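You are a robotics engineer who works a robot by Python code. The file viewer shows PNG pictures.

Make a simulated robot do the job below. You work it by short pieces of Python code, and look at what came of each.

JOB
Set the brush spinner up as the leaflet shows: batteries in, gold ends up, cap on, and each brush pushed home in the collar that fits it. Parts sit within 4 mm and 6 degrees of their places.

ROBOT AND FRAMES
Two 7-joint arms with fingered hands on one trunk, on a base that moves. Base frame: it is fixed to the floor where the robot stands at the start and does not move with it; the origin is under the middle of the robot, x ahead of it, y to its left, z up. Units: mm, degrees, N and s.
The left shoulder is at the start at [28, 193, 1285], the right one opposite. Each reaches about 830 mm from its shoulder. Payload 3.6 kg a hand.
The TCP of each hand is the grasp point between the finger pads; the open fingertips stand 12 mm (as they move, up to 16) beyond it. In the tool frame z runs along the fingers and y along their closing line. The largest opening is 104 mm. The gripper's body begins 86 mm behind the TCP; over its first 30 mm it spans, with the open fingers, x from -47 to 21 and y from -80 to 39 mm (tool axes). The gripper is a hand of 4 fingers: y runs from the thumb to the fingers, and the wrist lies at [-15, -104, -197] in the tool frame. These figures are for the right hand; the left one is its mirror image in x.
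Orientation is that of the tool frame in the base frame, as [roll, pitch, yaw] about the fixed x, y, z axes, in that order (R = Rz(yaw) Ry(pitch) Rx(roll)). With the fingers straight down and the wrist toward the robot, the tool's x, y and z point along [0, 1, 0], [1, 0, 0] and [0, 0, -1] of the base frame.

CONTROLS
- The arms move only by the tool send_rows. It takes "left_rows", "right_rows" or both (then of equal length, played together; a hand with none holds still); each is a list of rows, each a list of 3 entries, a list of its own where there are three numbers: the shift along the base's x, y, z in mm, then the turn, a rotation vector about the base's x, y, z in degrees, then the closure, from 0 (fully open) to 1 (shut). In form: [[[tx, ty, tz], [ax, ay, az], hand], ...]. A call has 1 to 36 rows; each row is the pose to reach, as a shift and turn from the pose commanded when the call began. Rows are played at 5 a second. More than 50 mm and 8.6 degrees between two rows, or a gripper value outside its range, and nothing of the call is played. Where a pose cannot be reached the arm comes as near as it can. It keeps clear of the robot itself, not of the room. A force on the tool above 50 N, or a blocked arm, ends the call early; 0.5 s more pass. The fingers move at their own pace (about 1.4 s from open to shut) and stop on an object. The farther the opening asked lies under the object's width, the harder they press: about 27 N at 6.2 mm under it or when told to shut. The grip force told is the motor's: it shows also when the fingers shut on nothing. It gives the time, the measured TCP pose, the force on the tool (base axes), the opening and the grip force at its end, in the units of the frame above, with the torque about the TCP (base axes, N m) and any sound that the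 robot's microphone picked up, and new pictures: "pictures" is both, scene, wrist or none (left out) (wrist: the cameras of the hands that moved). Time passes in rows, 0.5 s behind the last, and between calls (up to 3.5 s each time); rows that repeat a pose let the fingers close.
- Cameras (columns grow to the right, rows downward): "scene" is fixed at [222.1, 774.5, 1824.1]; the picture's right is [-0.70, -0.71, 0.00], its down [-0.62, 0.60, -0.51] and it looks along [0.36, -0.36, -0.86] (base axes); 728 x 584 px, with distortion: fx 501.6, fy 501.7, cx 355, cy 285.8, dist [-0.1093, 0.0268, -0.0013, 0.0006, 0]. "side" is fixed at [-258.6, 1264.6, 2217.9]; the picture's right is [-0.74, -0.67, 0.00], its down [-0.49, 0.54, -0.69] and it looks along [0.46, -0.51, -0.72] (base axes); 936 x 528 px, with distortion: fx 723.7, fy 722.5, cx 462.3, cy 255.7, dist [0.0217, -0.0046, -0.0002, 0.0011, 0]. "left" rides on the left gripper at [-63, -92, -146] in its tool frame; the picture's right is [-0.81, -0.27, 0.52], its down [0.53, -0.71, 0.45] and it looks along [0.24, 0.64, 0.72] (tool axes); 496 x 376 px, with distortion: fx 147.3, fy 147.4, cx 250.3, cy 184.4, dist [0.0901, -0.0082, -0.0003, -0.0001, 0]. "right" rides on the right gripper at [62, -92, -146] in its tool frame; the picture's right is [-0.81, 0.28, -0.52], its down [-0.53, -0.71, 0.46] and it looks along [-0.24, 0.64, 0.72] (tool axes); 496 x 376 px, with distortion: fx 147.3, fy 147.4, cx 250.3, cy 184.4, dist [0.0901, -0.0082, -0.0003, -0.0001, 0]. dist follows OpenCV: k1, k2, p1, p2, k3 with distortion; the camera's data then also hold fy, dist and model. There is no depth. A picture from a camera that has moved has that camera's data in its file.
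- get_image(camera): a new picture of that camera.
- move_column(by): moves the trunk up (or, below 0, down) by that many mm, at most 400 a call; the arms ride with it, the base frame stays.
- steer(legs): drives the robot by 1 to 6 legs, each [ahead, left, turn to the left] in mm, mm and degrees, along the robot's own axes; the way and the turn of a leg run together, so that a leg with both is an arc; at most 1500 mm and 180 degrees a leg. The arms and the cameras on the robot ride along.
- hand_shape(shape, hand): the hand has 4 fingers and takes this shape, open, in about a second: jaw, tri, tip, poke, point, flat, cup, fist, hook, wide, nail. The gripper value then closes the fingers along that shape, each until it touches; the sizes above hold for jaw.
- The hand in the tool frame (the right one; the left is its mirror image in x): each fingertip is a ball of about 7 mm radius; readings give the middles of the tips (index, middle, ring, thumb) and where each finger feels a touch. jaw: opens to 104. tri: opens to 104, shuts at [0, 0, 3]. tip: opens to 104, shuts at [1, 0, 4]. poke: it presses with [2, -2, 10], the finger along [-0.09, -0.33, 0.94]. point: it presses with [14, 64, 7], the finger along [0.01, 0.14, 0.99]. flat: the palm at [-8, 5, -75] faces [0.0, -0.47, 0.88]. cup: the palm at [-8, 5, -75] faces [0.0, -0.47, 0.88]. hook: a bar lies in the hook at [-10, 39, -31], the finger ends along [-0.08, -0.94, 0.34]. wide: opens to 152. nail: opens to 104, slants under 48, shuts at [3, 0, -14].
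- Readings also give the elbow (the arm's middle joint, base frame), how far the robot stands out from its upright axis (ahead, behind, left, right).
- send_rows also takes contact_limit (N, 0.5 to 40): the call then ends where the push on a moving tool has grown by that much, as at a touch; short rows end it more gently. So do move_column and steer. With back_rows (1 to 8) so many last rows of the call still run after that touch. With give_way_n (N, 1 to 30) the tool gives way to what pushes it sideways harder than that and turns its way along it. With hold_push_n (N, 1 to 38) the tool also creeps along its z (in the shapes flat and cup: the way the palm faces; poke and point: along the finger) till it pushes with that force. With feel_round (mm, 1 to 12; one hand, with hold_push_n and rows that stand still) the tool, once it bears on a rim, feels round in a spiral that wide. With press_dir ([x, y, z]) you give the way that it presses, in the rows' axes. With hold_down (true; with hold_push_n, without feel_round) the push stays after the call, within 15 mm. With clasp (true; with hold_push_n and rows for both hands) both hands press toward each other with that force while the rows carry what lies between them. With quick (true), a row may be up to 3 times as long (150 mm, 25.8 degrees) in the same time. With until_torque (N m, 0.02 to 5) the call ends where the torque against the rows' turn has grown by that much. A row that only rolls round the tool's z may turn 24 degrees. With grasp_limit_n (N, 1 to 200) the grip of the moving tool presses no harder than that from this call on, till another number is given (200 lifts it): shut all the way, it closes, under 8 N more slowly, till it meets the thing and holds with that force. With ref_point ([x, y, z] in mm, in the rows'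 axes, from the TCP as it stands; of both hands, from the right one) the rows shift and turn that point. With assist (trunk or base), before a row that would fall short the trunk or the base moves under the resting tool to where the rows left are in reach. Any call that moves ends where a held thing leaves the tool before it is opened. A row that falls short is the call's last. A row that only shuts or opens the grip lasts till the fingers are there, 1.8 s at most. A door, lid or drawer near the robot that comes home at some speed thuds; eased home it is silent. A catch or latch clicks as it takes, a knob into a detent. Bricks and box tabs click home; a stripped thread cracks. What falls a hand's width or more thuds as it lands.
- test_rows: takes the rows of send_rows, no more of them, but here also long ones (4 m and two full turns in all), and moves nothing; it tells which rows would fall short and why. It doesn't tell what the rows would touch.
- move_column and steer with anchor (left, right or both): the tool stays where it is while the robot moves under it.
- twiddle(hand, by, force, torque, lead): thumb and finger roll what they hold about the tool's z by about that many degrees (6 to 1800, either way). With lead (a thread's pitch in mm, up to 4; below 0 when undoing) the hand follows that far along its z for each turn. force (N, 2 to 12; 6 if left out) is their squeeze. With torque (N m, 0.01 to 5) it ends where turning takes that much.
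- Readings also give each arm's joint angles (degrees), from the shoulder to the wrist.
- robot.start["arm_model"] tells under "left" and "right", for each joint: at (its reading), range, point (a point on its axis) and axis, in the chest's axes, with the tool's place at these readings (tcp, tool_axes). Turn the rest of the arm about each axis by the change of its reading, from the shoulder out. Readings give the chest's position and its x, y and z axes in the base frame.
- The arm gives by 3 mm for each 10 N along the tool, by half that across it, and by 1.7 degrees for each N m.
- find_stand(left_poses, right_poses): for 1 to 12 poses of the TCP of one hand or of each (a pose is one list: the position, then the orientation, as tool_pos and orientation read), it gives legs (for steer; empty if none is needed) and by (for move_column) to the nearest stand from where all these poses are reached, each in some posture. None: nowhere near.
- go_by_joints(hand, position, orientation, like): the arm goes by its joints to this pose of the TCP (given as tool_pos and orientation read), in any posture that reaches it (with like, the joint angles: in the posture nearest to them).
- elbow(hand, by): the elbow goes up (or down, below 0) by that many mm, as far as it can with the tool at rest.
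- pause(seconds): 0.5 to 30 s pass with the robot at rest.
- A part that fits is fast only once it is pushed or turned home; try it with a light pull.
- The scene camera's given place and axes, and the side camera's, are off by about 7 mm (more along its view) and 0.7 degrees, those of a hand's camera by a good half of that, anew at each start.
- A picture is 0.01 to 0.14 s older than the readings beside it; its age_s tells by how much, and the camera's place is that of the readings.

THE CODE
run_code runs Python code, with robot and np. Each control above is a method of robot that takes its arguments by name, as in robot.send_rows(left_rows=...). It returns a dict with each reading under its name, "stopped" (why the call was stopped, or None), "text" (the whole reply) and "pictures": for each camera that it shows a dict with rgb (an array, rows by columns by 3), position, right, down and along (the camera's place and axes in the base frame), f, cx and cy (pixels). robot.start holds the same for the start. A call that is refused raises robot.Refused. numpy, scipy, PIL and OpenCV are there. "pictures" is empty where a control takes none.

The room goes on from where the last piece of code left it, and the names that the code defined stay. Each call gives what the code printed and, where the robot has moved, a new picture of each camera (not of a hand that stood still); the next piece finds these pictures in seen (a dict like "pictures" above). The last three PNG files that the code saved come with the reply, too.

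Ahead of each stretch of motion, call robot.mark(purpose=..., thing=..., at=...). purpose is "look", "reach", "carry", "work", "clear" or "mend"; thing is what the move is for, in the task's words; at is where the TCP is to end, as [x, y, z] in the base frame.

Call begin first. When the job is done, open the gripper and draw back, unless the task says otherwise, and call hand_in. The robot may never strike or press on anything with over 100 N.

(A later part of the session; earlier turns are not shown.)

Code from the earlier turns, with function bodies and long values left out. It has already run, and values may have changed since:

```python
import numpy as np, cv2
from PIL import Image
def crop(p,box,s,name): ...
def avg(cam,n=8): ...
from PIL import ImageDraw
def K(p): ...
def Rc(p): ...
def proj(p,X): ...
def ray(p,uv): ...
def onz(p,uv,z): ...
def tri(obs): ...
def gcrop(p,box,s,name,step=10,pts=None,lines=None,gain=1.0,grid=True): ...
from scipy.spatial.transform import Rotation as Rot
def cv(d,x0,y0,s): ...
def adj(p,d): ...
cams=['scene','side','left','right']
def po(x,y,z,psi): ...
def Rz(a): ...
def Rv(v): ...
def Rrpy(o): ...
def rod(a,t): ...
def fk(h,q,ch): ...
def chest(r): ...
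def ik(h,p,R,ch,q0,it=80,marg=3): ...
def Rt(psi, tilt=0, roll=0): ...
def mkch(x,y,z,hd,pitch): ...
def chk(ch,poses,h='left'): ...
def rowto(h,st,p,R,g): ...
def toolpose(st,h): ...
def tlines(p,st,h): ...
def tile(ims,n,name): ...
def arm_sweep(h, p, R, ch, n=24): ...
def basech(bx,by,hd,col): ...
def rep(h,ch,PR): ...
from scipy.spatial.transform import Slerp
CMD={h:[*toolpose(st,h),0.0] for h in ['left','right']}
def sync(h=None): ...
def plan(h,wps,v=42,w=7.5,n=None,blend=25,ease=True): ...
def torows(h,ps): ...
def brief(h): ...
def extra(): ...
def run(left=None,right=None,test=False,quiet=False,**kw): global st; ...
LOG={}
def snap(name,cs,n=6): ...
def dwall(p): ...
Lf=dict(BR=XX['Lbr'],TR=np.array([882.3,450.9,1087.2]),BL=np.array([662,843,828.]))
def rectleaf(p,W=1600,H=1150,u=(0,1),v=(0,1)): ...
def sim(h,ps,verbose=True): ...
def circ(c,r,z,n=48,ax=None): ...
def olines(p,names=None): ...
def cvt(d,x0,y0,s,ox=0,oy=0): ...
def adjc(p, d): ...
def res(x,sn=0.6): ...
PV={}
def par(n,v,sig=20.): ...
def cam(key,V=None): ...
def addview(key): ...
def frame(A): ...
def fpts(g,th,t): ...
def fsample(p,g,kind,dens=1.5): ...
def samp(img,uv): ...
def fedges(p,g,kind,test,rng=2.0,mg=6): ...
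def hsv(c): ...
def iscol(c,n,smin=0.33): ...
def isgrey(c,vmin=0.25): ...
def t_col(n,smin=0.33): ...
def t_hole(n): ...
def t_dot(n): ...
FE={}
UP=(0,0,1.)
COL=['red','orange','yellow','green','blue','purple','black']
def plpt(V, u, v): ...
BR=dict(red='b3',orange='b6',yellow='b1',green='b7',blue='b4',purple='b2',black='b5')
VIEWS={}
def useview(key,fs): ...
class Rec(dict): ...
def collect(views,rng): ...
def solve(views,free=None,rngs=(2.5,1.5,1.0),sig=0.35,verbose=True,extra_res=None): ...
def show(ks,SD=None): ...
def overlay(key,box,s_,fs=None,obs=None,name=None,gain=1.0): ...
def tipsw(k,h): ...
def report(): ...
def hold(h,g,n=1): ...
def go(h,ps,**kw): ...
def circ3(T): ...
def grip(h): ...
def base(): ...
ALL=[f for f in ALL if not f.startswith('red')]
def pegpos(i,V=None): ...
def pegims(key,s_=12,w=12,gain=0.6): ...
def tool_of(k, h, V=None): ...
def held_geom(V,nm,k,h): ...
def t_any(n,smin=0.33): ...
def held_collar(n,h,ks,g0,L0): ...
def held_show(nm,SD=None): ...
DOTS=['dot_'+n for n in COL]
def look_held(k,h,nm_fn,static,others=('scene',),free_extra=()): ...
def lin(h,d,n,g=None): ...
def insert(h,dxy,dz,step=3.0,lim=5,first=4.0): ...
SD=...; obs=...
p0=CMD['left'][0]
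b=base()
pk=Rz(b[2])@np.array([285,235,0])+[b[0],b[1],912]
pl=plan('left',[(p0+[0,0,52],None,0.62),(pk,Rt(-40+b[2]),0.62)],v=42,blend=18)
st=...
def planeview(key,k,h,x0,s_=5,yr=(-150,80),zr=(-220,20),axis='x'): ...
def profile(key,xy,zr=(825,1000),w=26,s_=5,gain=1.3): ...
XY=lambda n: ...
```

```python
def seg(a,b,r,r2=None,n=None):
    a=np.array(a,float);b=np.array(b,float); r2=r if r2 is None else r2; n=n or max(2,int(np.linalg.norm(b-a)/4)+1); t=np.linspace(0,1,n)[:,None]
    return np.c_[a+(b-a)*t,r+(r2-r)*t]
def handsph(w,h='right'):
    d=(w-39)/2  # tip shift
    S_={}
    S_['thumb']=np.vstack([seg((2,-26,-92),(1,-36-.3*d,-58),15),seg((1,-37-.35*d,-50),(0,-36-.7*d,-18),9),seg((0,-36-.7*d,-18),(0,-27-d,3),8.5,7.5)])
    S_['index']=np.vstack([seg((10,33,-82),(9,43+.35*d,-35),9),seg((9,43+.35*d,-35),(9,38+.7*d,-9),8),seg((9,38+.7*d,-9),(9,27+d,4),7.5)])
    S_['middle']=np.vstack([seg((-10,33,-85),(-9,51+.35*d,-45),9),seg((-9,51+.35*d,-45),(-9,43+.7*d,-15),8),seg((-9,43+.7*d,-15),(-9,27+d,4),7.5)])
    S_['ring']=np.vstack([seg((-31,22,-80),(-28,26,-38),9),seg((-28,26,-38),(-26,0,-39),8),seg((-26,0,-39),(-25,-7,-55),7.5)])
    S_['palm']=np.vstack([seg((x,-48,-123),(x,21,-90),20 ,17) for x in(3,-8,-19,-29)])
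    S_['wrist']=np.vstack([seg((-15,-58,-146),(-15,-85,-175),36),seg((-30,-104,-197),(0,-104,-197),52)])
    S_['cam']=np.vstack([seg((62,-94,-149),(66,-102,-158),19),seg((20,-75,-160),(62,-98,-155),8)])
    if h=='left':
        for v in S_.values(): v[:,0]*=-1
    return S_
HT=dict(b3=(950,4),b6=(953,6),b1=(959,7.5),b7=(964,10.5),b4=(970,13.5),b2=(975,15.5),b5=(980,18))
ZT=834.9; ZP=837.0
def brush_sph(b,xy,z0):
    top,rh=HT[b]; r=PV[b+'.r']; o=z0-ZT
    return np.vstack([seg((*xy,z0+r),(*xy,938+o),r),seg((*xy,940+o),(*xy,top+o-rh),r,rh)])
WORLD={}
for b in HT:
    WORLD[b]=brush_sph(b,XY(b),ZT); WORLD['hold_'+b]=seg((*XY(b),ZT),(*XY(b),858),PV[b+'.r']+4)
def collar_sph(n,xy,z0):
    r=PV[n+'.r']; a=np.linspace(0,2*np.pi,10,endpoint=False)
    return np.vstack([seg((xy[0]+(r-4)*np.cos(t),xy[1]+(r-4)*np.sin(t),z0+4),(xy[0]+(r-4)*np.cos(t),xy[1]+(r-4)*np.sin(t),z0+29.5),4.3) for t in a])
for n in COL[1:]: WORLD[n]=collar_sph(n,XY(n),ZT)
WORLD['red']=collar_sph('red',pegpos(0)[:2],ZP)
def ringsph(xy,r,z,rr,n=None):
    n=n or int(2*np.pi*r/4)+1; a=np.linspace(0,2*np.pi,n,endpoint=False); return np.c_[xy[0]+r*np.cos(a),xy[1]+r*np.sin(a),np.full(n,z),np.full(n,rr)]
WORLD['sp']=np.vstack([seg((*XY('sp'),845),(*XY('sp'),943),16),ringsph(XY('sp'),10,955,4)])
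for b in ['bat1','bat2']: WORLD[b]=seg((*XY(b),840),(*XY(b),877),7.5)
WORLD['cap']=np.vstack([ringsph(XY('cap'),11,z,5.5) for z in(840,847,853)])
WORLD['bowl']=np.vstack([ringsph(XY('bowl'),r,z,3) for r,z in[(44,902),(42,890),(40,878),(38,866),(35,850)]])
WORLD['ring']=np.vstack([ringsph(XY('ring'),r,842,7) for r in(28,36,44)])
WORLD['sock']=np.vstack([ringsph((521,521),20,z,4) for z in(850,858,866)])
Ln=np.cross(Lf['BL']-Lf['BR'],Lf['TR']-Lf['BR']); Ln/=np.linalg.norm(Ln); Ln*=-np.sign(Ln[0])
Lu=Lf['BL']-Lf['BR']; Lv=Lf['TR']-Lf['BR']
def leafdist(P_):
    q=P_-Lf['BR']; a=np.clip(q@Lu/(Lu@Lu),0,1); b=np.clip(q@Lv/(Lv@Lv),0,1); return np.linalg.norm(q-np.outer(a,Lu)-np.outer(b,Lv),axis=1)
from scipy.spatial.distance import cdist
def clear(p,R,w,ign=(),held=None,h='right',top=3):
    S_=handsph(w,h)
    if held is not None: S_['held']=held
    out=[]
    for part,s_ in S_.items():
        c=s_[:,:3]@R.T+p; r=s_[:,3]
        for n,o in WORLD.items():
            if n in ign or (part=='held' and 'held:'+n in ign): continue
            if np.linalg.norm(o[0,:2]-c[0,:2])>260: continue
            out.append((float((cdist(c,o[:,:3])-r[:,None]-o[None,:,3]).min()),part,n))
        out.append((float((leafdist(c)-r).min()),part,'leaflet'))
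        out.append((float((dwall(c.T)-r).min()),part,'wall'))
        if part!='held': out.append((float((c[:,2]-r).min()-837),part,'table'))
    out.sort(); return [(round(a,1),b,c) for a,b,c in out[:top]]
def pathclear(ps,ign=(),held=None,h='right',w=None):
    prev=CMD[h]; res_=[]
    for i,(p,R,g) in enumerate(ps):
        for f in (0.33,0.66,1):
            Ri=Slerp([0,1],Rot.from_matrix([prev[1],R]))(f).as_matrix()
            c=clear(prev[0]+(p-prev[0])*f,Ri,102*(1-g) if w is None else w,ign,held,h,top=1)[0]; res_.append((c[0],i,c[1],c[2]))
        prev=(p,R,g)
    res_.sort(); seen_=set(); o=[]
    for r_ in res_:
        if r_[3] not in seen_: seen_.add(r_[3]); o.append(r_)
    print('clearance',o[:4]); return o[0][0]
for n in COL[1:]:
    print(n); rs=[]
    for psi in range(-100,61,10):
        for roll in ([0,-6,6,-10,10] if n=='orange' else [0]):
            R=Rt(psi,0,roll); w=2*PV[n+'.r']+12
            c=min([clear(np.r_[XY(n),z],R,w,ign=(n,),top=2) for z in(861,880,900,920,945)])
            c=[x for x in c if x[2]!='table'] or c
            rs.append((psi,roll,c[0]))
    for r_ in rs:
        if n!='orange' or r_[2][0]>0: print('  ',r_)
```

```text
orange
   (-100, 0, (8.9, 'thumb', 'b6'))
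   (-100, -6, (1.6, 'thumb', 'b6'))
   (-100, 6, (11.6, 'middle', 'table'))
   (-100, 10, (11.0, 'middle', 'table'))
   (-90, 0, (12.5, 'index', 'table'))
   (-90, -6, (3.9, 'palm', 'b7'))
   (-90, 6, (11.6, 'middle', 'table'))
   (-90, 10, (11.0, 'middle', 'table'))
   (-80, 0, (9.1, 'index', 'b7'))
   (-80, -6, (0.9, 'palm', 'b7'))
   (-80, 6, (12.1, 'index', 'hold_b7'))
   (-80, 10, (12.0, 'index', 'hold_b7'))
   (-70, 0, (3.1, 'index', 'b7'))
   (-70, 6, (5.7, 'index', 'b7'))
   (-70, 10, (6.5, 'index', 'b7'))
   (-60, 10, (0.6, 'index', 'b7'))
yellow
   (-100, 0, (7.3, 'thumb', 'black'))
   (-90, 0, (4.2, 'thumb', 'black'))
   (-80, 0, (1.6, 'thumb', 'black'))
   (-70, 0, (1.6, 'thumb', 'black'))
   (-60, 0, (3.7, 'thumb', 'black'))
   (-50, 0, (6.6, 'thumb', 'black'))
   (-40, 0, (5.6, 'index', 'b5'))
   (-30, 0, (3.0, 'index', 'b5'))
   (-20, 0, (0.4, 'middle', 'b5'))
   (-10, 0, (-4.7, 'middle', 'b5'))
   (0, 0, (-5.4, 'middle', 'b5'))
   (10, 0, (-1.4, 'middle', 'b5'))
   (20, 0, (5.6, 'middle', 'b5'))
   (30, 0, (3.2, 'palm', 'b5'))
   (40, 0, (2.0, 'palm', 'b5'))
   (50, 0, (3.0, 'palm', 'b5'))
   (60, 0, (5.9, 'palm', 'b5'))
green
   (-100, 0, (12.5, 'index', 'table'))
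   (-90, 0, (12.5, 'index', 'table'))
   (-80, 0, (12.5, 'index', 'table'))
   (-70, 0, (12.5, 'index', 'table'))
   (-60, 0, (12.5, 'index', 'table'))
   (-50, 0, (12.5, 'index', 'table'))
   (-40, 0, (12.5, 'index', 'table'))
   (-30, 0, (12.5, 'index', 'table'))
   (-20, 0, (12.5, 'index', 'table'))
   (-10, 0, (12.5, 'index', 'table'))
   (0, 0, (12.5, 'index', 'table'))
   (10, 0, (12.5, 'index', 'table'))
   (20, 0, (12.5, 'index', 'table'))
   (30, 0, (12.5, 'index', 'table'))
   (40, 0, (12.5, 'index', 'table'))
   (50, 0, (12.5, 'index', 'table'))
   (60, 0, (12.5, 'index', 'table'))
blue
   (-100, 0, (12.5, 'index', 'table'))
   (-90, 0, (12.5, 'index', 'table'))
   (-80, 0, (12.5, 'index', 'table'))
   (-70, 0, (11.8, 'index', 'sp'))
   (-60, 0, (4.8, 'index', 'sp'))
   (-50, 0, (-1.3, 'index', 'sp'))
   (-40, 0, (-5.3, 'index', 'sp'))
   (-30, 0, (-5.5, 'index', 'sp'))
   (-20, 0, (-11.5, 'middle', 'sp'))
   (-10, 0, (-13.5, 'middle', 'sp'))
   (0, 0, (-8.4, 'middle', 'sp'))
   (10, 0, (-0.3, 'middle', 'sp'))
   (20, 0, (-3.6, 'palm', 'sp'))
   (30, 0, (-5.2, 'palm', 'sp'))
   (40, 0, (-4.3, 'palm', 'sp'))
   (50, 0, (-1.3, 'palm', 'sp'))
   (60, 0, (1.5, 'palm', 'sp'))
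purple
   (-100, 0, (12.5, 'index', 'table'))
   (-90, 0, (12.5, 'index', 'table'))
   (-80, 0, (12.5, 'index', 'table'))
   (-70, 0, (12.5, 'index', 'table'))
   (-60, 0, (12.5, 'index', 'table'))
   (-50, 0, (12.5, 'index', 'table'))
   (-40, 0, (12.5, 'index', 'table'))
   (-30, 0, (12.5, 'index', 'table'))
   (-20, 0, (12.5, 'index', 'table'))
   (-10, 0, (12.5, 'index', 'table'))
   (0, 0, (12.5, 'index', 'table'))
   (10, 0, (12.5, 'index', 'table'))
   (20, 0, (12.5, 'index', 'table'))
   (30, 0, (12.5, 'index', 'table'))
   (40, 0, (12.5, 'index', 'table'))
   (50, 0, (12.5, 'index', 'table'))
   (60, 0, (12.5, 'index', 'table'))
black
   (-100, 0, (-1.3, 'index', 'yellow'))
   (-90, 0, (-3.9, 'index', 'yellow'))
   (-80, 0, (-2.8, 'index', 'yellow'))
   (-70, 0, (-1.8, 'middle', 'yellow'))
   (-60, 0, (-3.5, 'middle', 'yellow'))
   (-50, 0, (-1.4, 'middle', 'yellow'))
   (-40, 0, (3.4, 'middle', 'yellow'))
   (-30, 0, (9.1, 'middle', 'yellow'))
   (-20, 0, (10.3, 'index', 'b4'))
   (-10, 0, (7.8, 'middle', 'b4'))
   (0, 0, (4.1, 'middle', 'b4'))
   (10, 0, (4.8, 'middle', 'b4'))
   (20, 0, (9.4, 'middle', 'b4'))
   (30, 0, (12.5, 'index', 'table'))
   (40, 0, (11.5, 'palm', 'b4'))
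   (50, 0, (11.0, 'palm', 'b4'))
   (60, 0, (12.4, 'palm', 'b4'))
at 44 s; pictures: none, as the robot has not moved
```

```python
def armclear(h,ps):
    q=st[h+'_joint angles']; ch=chest(st); best=(1e9,); em=0
    for i,(p,R,g) in enumerate(ps):
        q,e,pts=ik(h,p,R,ch,q,marg=0); em=max(em,e)
        s_=np.vstack([seg(pts[1],pts[3],55,n=8),seg(pts[3],pts[3]+(pts[5]-pts[3])*.35,60,n=4),seg(pts[3]+(pts[5]-pts[3])*.5,pts[3]+(pts[5]-pts[3])*.7,70,n=3)])
        for n,o in WORLD.items():
            best=min(best,(round(float((cdist(s_[:,:3],o[:,:3])-s_[:,3:]-o[None,:,3]).min())),i,n))
        best=min(best,(round(float((dwall(s_.T)-s_[:,3]).min())),i,'wall'),(round(float((leafdist(s_[:,:3])-s_[:,3]).min())),i,'leaflet'),(round(float((s_[:,2]-s_[:,3]).min()-837)),i,'table'))
    print('arm',best,'ikerr %.1f'%em,'q',np.round(q))
    return best[0]
def safe_go(ps,ign=(),held=None,h='right',minc=3,w=None,**kw):
    c=pathclear(ps,ign,held,h,w); a=armclear(h,ps)
    ok=run(**{h:ps},test=True,quiet=True)
    if not ok: run(**{h:ps},test=True)
    if c<minc or a<25 or not ok: raise RuntimeError('not moved: check failed')
    go(h,ps,**kw)
    if st['stopped']: raise RuntimeError('stopped')
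gw=lambda w:1-w/102.
ALL=[f for f in ALL if not f.startswith(('red','H'))]
useview(('s11','left'),[f for f in ALL if f!='dot_red']); useview(('s12','left'),[f for f in ALL if f!='dot_red'])
CNT=[13]
def newkey(): CNT[0]+=1; return 's%d'%CNT[0]
def look_pick(n,h='right',box=None):
    global SD,obs
    k=newkey(); snap(k,[h],n=10); useview((k,h),ALL)
    SD,obs=solve(VIEWS,rngs=(2.0,1.0))
    t,R=tool_of(k,h); print(k,'tool(cam)',t.round(2),'obj',XY(n).round(2),'in tool',(R.T@(np.r_[XY(n),t[2]]-t)).round(2))
    return k,t,R
def pre_collar(n,psi,via=(),roll=0,up=32):
    R=Rt(psi,0,roll); g=gw(2*PV[n+'.r']+13)
    G=np.r_[XY(n),861.]-R@[0,0.7,0]
    robot.mark(purpose='reach',thing=n+' collar',at=[float(x) for x in G])
    return plan('right',[(p,Rv_ if Rv_ is not None else R,g) for p,Rv_ in via]+[(G+[0,0,up],R,g)])
ps=pre_collar('purple',0,via=[((540,450,950),Rt(42)),((770,300,955),Rt(5)),((808,250,930),None)])
safe_go(ps)
k,t,R=look_pick('purple'); overlay((k,'right'),(150,130,330,290),6,obs=obs,name='a.png')
for c in cams: show([f'{c}.{j}' for j in range(6)],SD)
```

```text
clearance [(19.5, 16, 'middle', 'purple'), (21.9, 15, 'middle', 'b2'), (38.9, 11, 'thumb', 'bowl'), (63.4, 3, 'middle', 'sock')]
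arm (115, 0, 'table') ikerr 0.0 q [ 25.  58. -24. 102.  26. -66.  60.]
right pos [807.7 249.5 892.7] psi 0.2 z [-0.002  0.002 -1.   ] F [-0.3, -0.2, 0.2] T [0.04, -0.04, 0.0] w 40.1 gf 0.0 | stop: None
edges 5302 mad 0.13
s14 tool(cam) [807.1  249.69 892.28] obj [809.02 249.4 ] in tool [-0.3   1.92 -0.  ]
scene.0=0.00(2.59)  scene.1=-0.50(2.47)  scene.2=1.80(1.76)  scene.3=-0.02(0.12)  scene.4=-0.15(0.13)  scene.5=0.13(0.08)
side.0=3.33(3.55)  side.1=2.13(3.21)  side.2=5.19(2.43)  side.3=0.23(0.10)  side.4=-0.06(0.11)  side.5=-0.51(0.10)
left.0=0.21(0.97)  left.1=-3.01(0.92)  left.2=7.34(1.30)  left.3=-0.01(0.05)  left.4=0.01(0.06)  left.5=-0.01(0.05)
right.0=0.56(0.99)  right.1=1.02(0.89)  right.2=-8.64(1.26)  right.3=0.05(0.06)  right.4=0.28(0.06)  right.5=0.13(0.05)
at 48 s; pictures: scene, right, side, a.png
```

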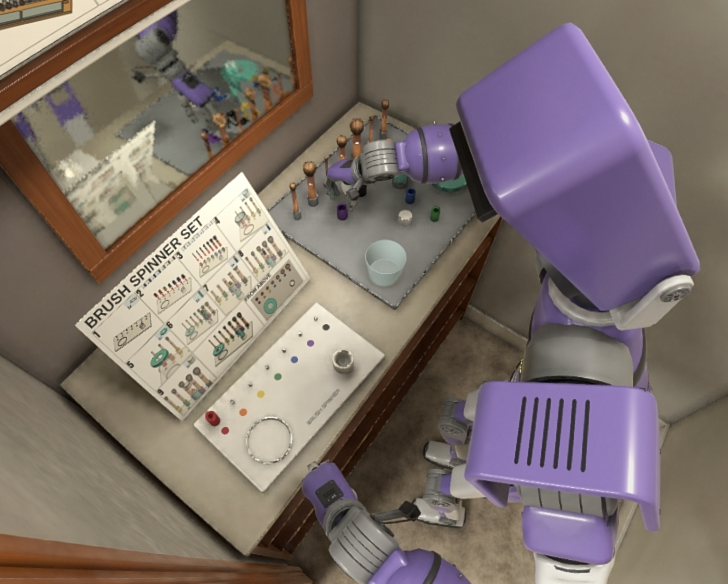

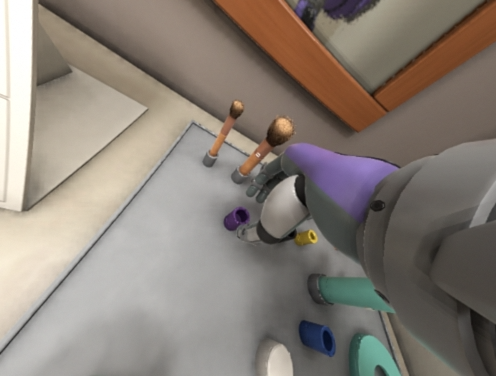

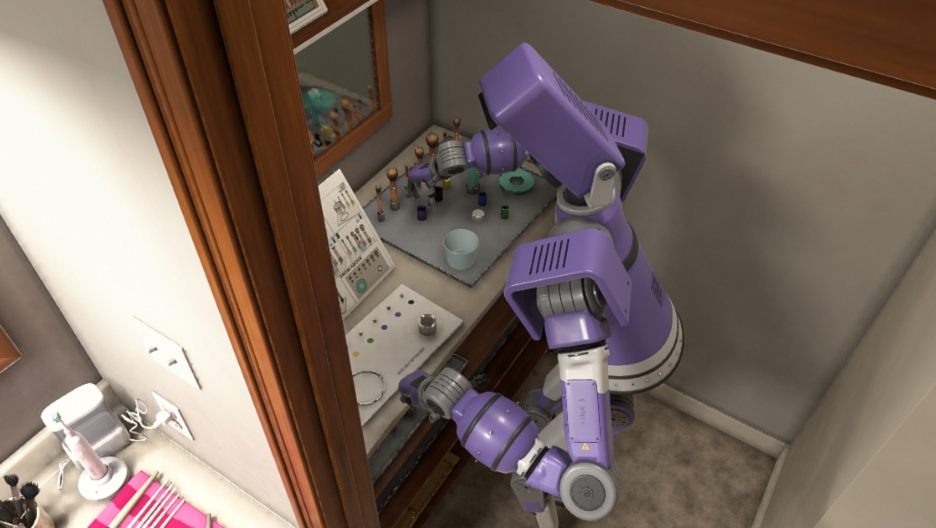

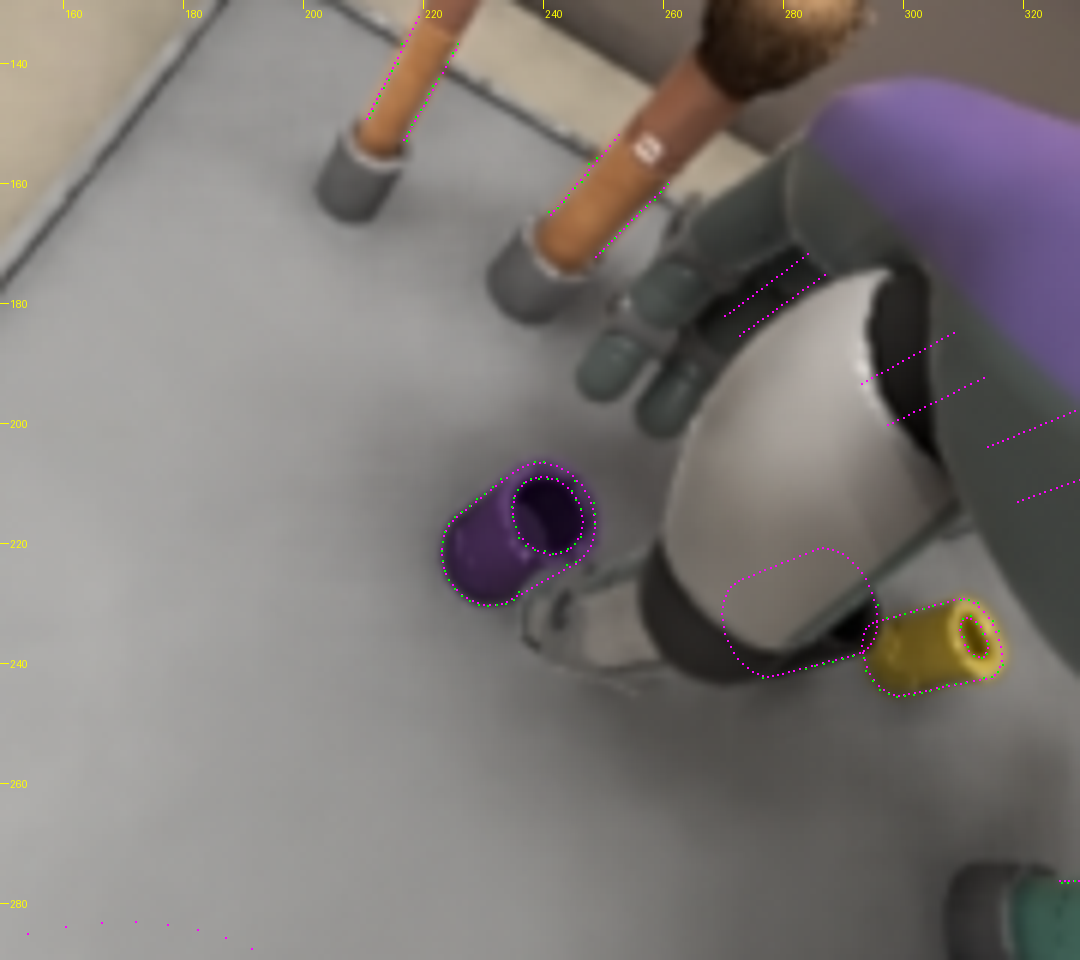

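```python
print(st['text'])
d=snap('s14b',['scene','side'])
a=LOG['s13']['scene']['f32']; b=d['scene']['f32']
df=np.clip(np.abs(a-b).max(2)*4,0,255).astype(np.uint8)
tile([gcrop(LOG['s13']['scene'],(260,90,510,320),3.6,None,step=20),gcrop(d['scene'],(260,90,510,320),3.6,None,step=20),gcrop(np.dstack([df]*3),(260,90,510,320),3.6,None,step=20),gcrop(np.dstack([df]*3),(170,280,420,510),3.6,None,step=20)],2,'a.png')
print(onz(cam(('s14b','scene')),[(385,259),(373.5,239.5)],904))
```

```text
clock: 48.3
left_tool_pos: [337.1, 716.1, 911.4]
left_orientation: [-179.8, 0.1, 80.2]
left_ft_force: [-0.2, -0.6, 0.6]
left_ft_torque: [-0.02, 0.02, -0.01]
left_width: 39.3
left_gripper_force: 0.1
left_shape: tri
left_fingertips: [[-8.6, 26.5, 4.3], [9.2, 27.4, 4.3], [25.6, -6.7, -55.2], [0.6, -28.0, 2.7]]
left_joint angles: [-16.0, 44.8, 9.8, 135.2, 54.0, -64.0, -16.2]
left_elbow: [-45.9, 705.5, 1080.5]
right_tool_pos: [807.7, 249.5, 892.7]
right_orientation: [-179.9, -0.1, 90.2]
right_ft_force: [-0.3, -0.2, 0.2]
right_ft_torque: [0.04, -0.04, 0.0]
right_width: 40.1
right_gripper_force: 0.0
right_shape: tri
right_fingertips: [[8.3, 26.7, 3.6], [-8.2, 27.0, 3.7], [-24.6, -7.5, -54.7], [0.8, -28.2, 2.5]]
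right_joint angles: [25.1, 58.3, -24.1, 102.0, 26.2, -65.9, 60.0]
right_elbow: [508.7, 22.7, 1121.4]
right joints allow a turn about the tool's z of: [150.0, -140.0]
trunk travel left (down, up): [-506.0, 30.0]
robot x, y, heading: [215.4, 372.0, 29.5]
stands out: [515.0, 260.0, 493.0, 528.0]
chest position: [216.2, 375.2, 1290.3]
chest axes: [[0.8436, 0.4816, -0.2376], [-0.4958, 0.8684, 0.0], [0.2064, 0.1178, 0.9714]]
stops so far: 2
[[615.12174796 301.43081881 904.        ]
 [669.73439715 281.87800226 904.        ]]
at 48 s; pictures: a.png
```

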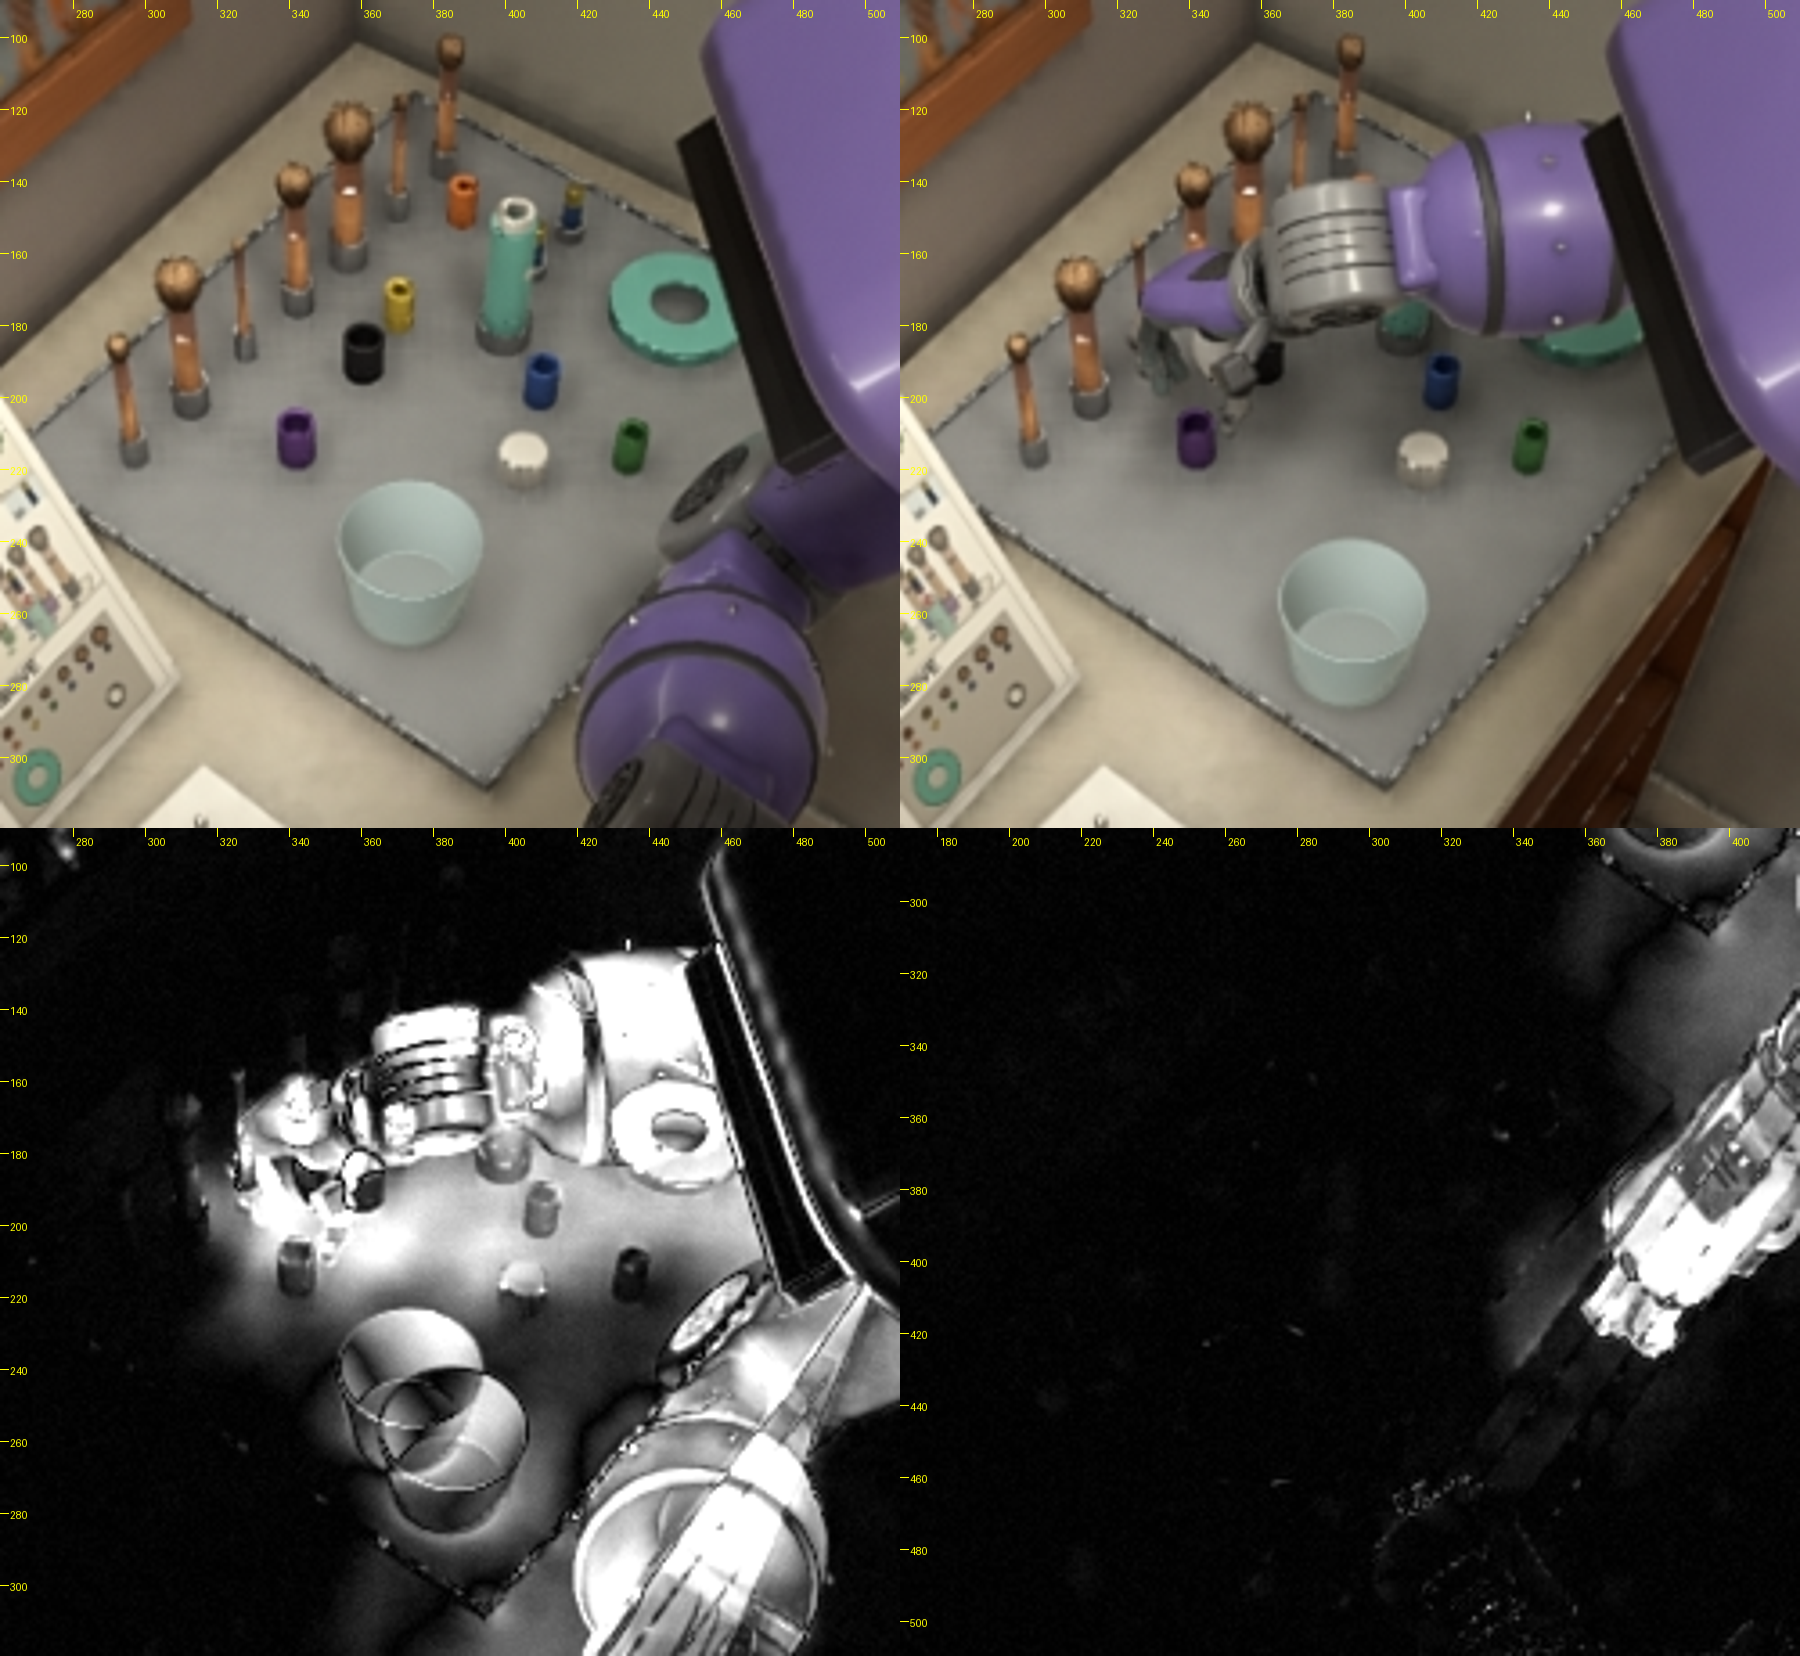

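```python
par('bowl2.x',615);par('bowl2.y',303)
FE['bowl2']=dict(FE['bowl'],fn=lambda V:((V['bowl2.x'],V['bowl2.y'],V['zt']),UP,V['bowl.r0'],0,V['bowl.r'],V['bowl.h']))
ALL=[f for f in ALL if f!='bowl']+['bowl2']; VIEWS['s14','right']=list(ALL)
solve({('s14b','scene'):['bowl2'],('s14b','side'):['bowl2']},free=lambda x:x.startswith('bowl2'),rngs=(3,2,1)); show(['bowl2.x','bowl2.y'])
WORLD['bowl']=np.vstack([ringsph(XY('bowl2'),r,z,3) for r,z in[(44,902),(42,890),(40,878),(38,866),(35,850)]])
GR={}
def touchc(h):
    T=st.get(h+'_touch'); F=st[h+'_fingertips']; c=[circ3([F[0],F[1],F[3]])[0]]
    if T and all(T[i] is not None for i in(0,1,3)): c.append(circ3([T[0],T[1],T[3]])[0])
    return np.mean(c,0)
def grab_collar(n,t,R,zg=861.):
    global ALL
    G=np.r_[XY(n),zg]-R@[0,0.7,0]; d=G-t
    ps=plan('right',[(CMD['right'][0]+d,None,None)],v=16)
    ps.append((ps[-1][0],ps[-1][1],1.0))
    go('right',ps,grasp_limit_n=18); grip('right')
    if st['stopped'] or st['right_width']<2*PV[n+'.r']-14: raise RuntimeError('grasp?')
    ALL=[f for f in ALL if f not in(n,n+'_h')]; WORLD.pop(n,None)
    GR[n]=dict(c=touchc('right'),L=st['right_tool_pos'][2]-3.3-ZT,R=toolpose(st,'right')[1])
def heldsph_collar(n):
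    s_=collar_sph(n,GR[n]['c'],0); s_[:,2]=3.3+GR[n]['L']-s_[:,2]; return s_
def carry_collar(n,psi,via,roll=0):
    i=COL.index(n); Rg=Rt(psi,0,roll); A0_=GR[n]['R'].T@[0,0,1.]
    B=np.r_[GR[n]['c'],3.3]-A0_*GR[n]['L']; tgt=pegpos(i)+[0,0,14]-Rg@B
    robot.mark(purpose='carry',thing=n+' collar',at=[float(x) for x in tgt-[0,0,14]])
    ps=plan('right',[(p,R_,1) for p,R_ in via]+[(tgt+[0,0,40],Rg,1),(tgt,Rg,1)])
    ps=[(p,R,1.0) for p,R,g in ps]
    safe_go(ps,held=heldsph_collar(n),w=2*PV[n+'.r']-2); grip('right')
    nm='H'+n; c=(touchc('right')+GR[n]['c'])/2
    par(nm+'.gx',c[0],1.0);par(nm+'.gy',c[1],1.0);par(nm+'.L',GR[n]['L'],1.0);par(nm+'.ax',57.3*A0_[0],2);par(nm+'.ay',57.3*A0_[1],2)
    k=newkey(); stat=list(ALL)
    nm,SD,obs=look_held(k,'right',lambda ks:held_collar(n,'right',ks,None,None),stat,others=('scene',))
    B,A=held_show(nm,SD); Bw,Aw=held_geom(PV,nm,k,'right'); df=pegpos(i)-Bw
    print('touch',c,'bottom',Bw.round(2),'diff',df.round(2),'axis',Aw.round(3),[round(float(PV[f'{k}.right.{j}']),2) for j in range(6)])
    u=proj(cam((k,'scene')),Bw)[0]; fs=DOTS+[nm+k]+[f'peg{j}' for j in range(7)]
    tile([overlay((k,'right'),(170,175,290,275),7,fs,obs),overlay((k,'scene'),(u[0]-30,u[1]-30,u[0]+30,u[1]+20),14,fs,obs)],2,'a.png')
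    return df
grab_collar('purple',t,R); p0=CMD['right'][0]
df=carry_collar('purple',20,[(p0+[0,0,75],None),((700,420,940),Rt(12))])
```

```text
edges 137 mad 0.12
bowl2.x=619.92  bowl2.y=295.86
right pos [809.2 247.8 861.4] psi 0.2 z [-0.002  0.002 -1.   ] F [0.5, -1.0, 0.0] T [-0.01, 0.02, -0.01] w 18.2 gf 18.3 | stop: None
tips [[9.6, 15.7, 3.4], [-10.0, 16.2, 3.7], [-24.7, -6.6, -59.5], [1.0, -16.4, 2.0]] -> (array([-0.6,  1.2]), np.float64(17.7)) touch [[6.0, 11.2, 4.1], [-6.8, 12.7, 3.5], None, [-0.4, -11.7, 2.4]] -> (array([-1.7,  1. ]), np.float64(12.8))
clearance [(18.6, 0, 'index', 'table'), (22.9, 2, 'middle', 'b2'), (48.3, 6, 'index', 'leaflet'), (64.5, 4, 'middle', 'b1')]
arm (88, 12, 'bowl') ikerr 0.0 q [ 41.  23. -53. 107.   3. -88.  63.]
right pos [636.2 541.4 877.5] psi 19.8 z [-0.003 -0.003 -1.   ] F [0.2, 0.2, -0.5] T [0.0, 0.0, 0.03] w 18.1 gf 18.4 | stop: None
tips [[9.4, 13.6, 3.8], [-10.0, 16.2, 3.7], [-24.4, -3.8, -66.7], [1.0, -16.4, 2.0]] -> (array([-2.2,  0.7]), np.float64(17.4)) touch [[5.7, 12.1, 3.2], [-7.0, 12.1, 3.7], None, [-0.3, -12.0, 1.8]] -> (array([-0.6,  0.9]), np.float64(12.9))
edges 267 mad 0.13
Hpurple.gx=-0.90(0.47)  Hpurple.gy=0.08(0.60)  Hpurple.L=23.73(0.83)  Hpurple.ax=-0.67(1.58)  Hpurple.ay=0.76(1.69)
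bottom in tool [-0.62 -0.24 27.03]
touch [-1.275  0.95 ] bottom [635.17 539.45 849.37] diff [  1.9    0.1  -12.66] axis [ 0.018 -0.004  1.   ] [-0.15, 0.61, 0.98, -0.01, -0.02, 0.02]
at 54 s; pictures: scene, right, side, a.png
```

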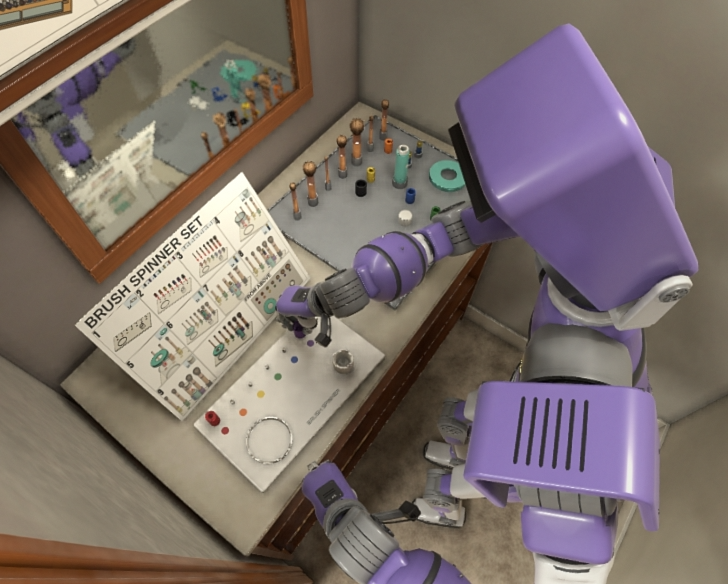

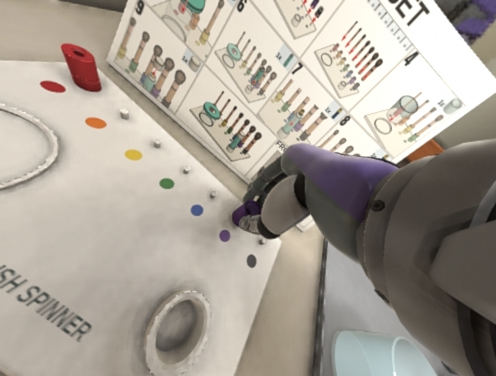

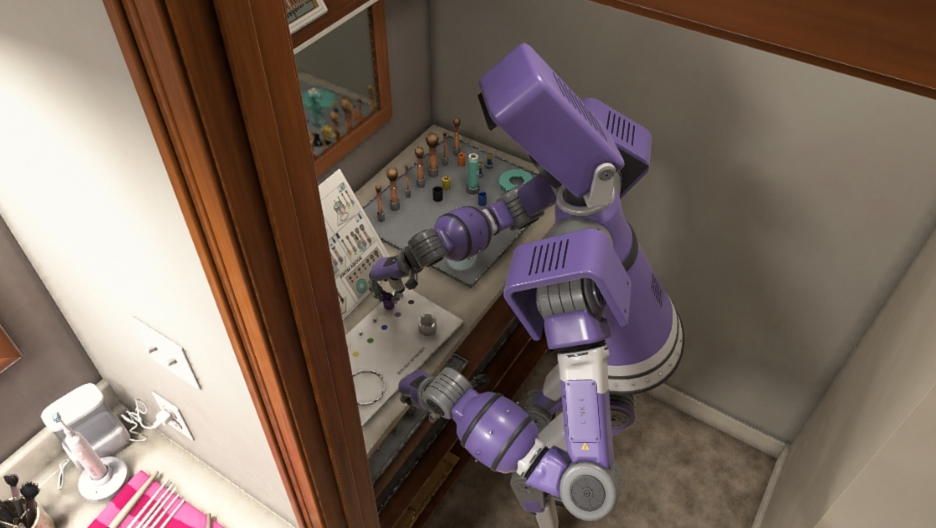

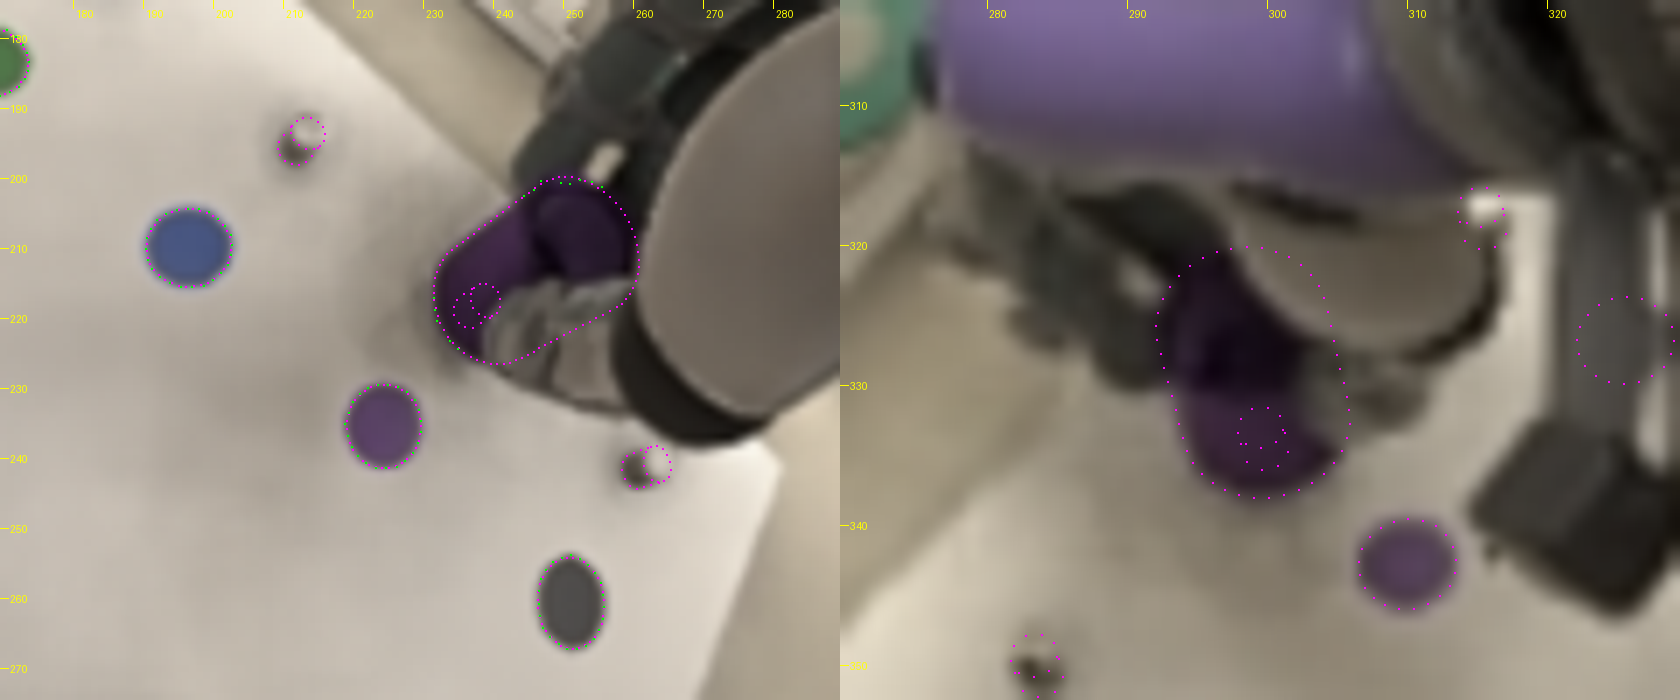

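```python
def put_collar(n,df):
    z0=st['right_tool_pos'][2]
    insert('right',df[:2],-df[2]+5,step=3.5,lim=4,first=2.5); grip('right')
    dz=z0-st['right_tool_pos'][2]
    ok=st['stopped'] is not None and dz>-df[2]-2.0
    print('seated' if ok else 'NOT SEATED',round(dz,1),'of',round(-df[2],1))
    if ok: WORLD[n]=collar_sph(n,pegpos(COL.index(n))[:2],ZP)
    return ok
put_collar('purple',df)
```

```text
right pos [637.2 540.7 865.4] psi 19.8 z [-0.002 -0.001 -1.   ] F [-0.3, 0.5, 2.2] T [0.0, 0.0, 0.03] w 18.2 gf 17.9 | stop: stopped in row 6 (right hand): the force on the tool changed by as much as was asked; the commanded pose now lies on the row's line, as far along as the tool got
   {'stopped in row 6 (right hand)': "the force on the tool changed by as much as was asked; the commanded pose now lies on the row's line, as far along as the tool got"}
went down 12.1
tips [[8.9, 13.4, 2.8], [-10.0, 16.2, 3.7], [-24.4, -3.8, -66.7], [0.8, -16.4, 2.3]] -> (array([-2.7,  0.5]), np.float64(17.3)) touch [[5.6, 10.8, 2.9], [-6.8, 12.0, 4.5], None, [-0.2, -11.9, 2.2]] -> (array([-1.6,  0.6]), np.float64(12.5))
seated 12.1 of 12.7
at 56 s; pictures: scene, right, side
```

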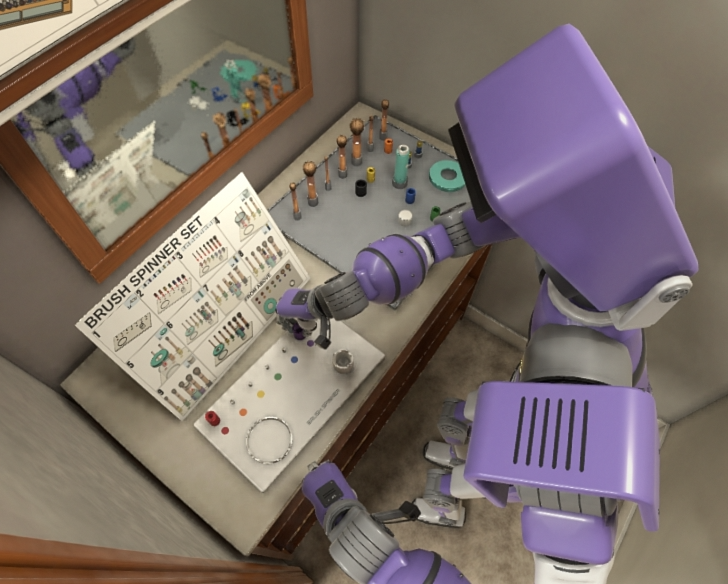

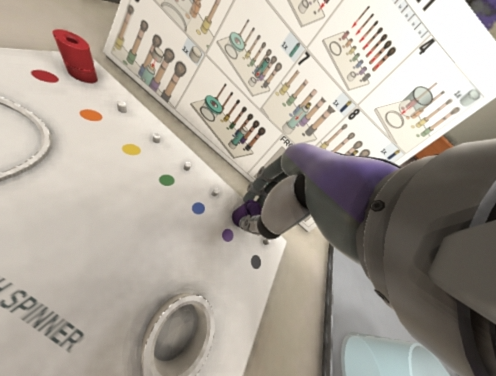

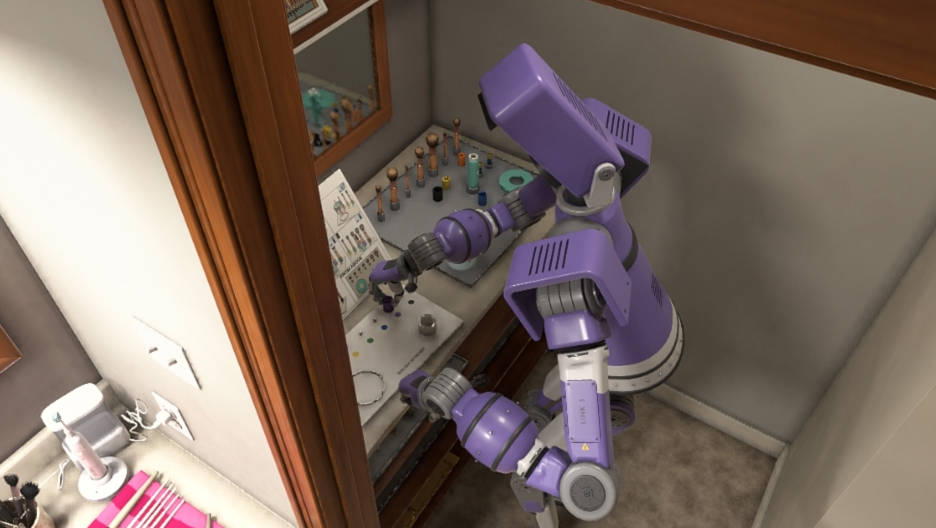

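```python
def release(n,w,h='right',thing=None):
    p0=CMD[h][0]
    robot.mark(purpose='clear',thing=thing or n+' collar',at=[float(x) for x in p0+[0,0,50]])
    go(h,hold(h,gw(w)),quiet=True); sync(h)
    return CMD[h][0].copy()
def placed_collar(n):
    i=COL.index(n); nm='P'+n
    if nm+'.x' not in PV:
        P_=pegpos(i); par(nm+'.x',P_[0],2);par(nm+'.y',P_[1],2);par(nm+'.dz',0,2)
    FE[nm]=dict(fn=lambda V:((V[nm+'.x'],V[nm+'.y'],V['zp']+V[nm+'.dz']),UP,V[n+'.r'],0,V[n+'.r'],V['hc']),kind='sbt',test=(lambda ci,co: iscol(ci,n,0.3)&(hsv(co)[1]<0.3)&(hsv(co)[2]>0.3)))
    return nm
def placed_report():
    for n in COL:
        nm='P'+n
        if nm+'.x' in PV: print(n,'off peg',(XY(nm)-pegpos(COL.index(n))[:2]).round(2),'dz %.2f'%PV[nm+'.dz'],'(%.2f)'%SD.get(nm+'.dz',9),end=' | ')
    print()
def look_pick(n,h='right',scene=True):
    global SD,obs
    k=newkey(); snap(k,[h]+(['scene','side'] if scene else []),n=10); useview((k,h),ALL)
    if scene:
        for c in('scene','side'): useview((k,c),[f for f in ALL if f.startswith('P')])
    SD,obs=solve(VIEWS,rngs=(2.0,1.0))
    ne=sum(len(e[0]) for kk,f,e in obs if kk==(k,h) and f==n)
    t,R=tool_of(k,h); print(k,'tool(cam)',t.round(2),'obj',XY(n).round(2),'in tool',(R.T@(np.r_[XY(n),t[2]]-t)).round(2),'edges on it',ne)
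    placed_report()
    return k,t,R
ALL+=[placed_collar('red')]
VIEWS['s15','right']=list(ALL); useview(('s13','scene'),['Pred'])
p0=release('purple',2*PV['purple.r']+13); ALL+=[placed_collar('purple')]
ps=pre_collar('black',-22,via=[(p0+[0,0,60],CMD['right'][1]),((720,360,945),Rt(0)),((815,190,945),None),((831,162,925),None)])
safe_go(ps,ign=('purple',))
k,t,R=look_pick('black'); overlay((k,'right'),(150,130,330,290),6,obs=obs,name='a.png')
```

```text
clearance [(13.9, 13, 'index', 'b4'), (21.7, 0, 'index', 'table'), (46.4, 11, 'index', 'b3'), (50.0, 10, 'index', 'b2')]
arm (88, 0, 'bowl') ikerr 0.0 q [ 20.  58. -13.  96.  23. -73.  70.]
right pos [832.3 162.2 891.7] psi -21.5 z [ 0.001  0.003 -1.   ] F [0.8, -0.9, -0.4] T [0.0, -0.04, -0.02] w 41.5 gf 0.1 | stop: None
edges 6125 mad 0.13
s16 tool(cam) [830.83 161.59 890.97] obj [832.11 161.99] in tool [ 0.84  1.04 -0.  ] edges on it 43
red off peg [-0.3   0.27] dz 0.83 (0.44) | purple off peg [ 0.27 -0.01] dz -0.12 (1.51) |
at 61 s; pictures: scene, right, side, a.png
```

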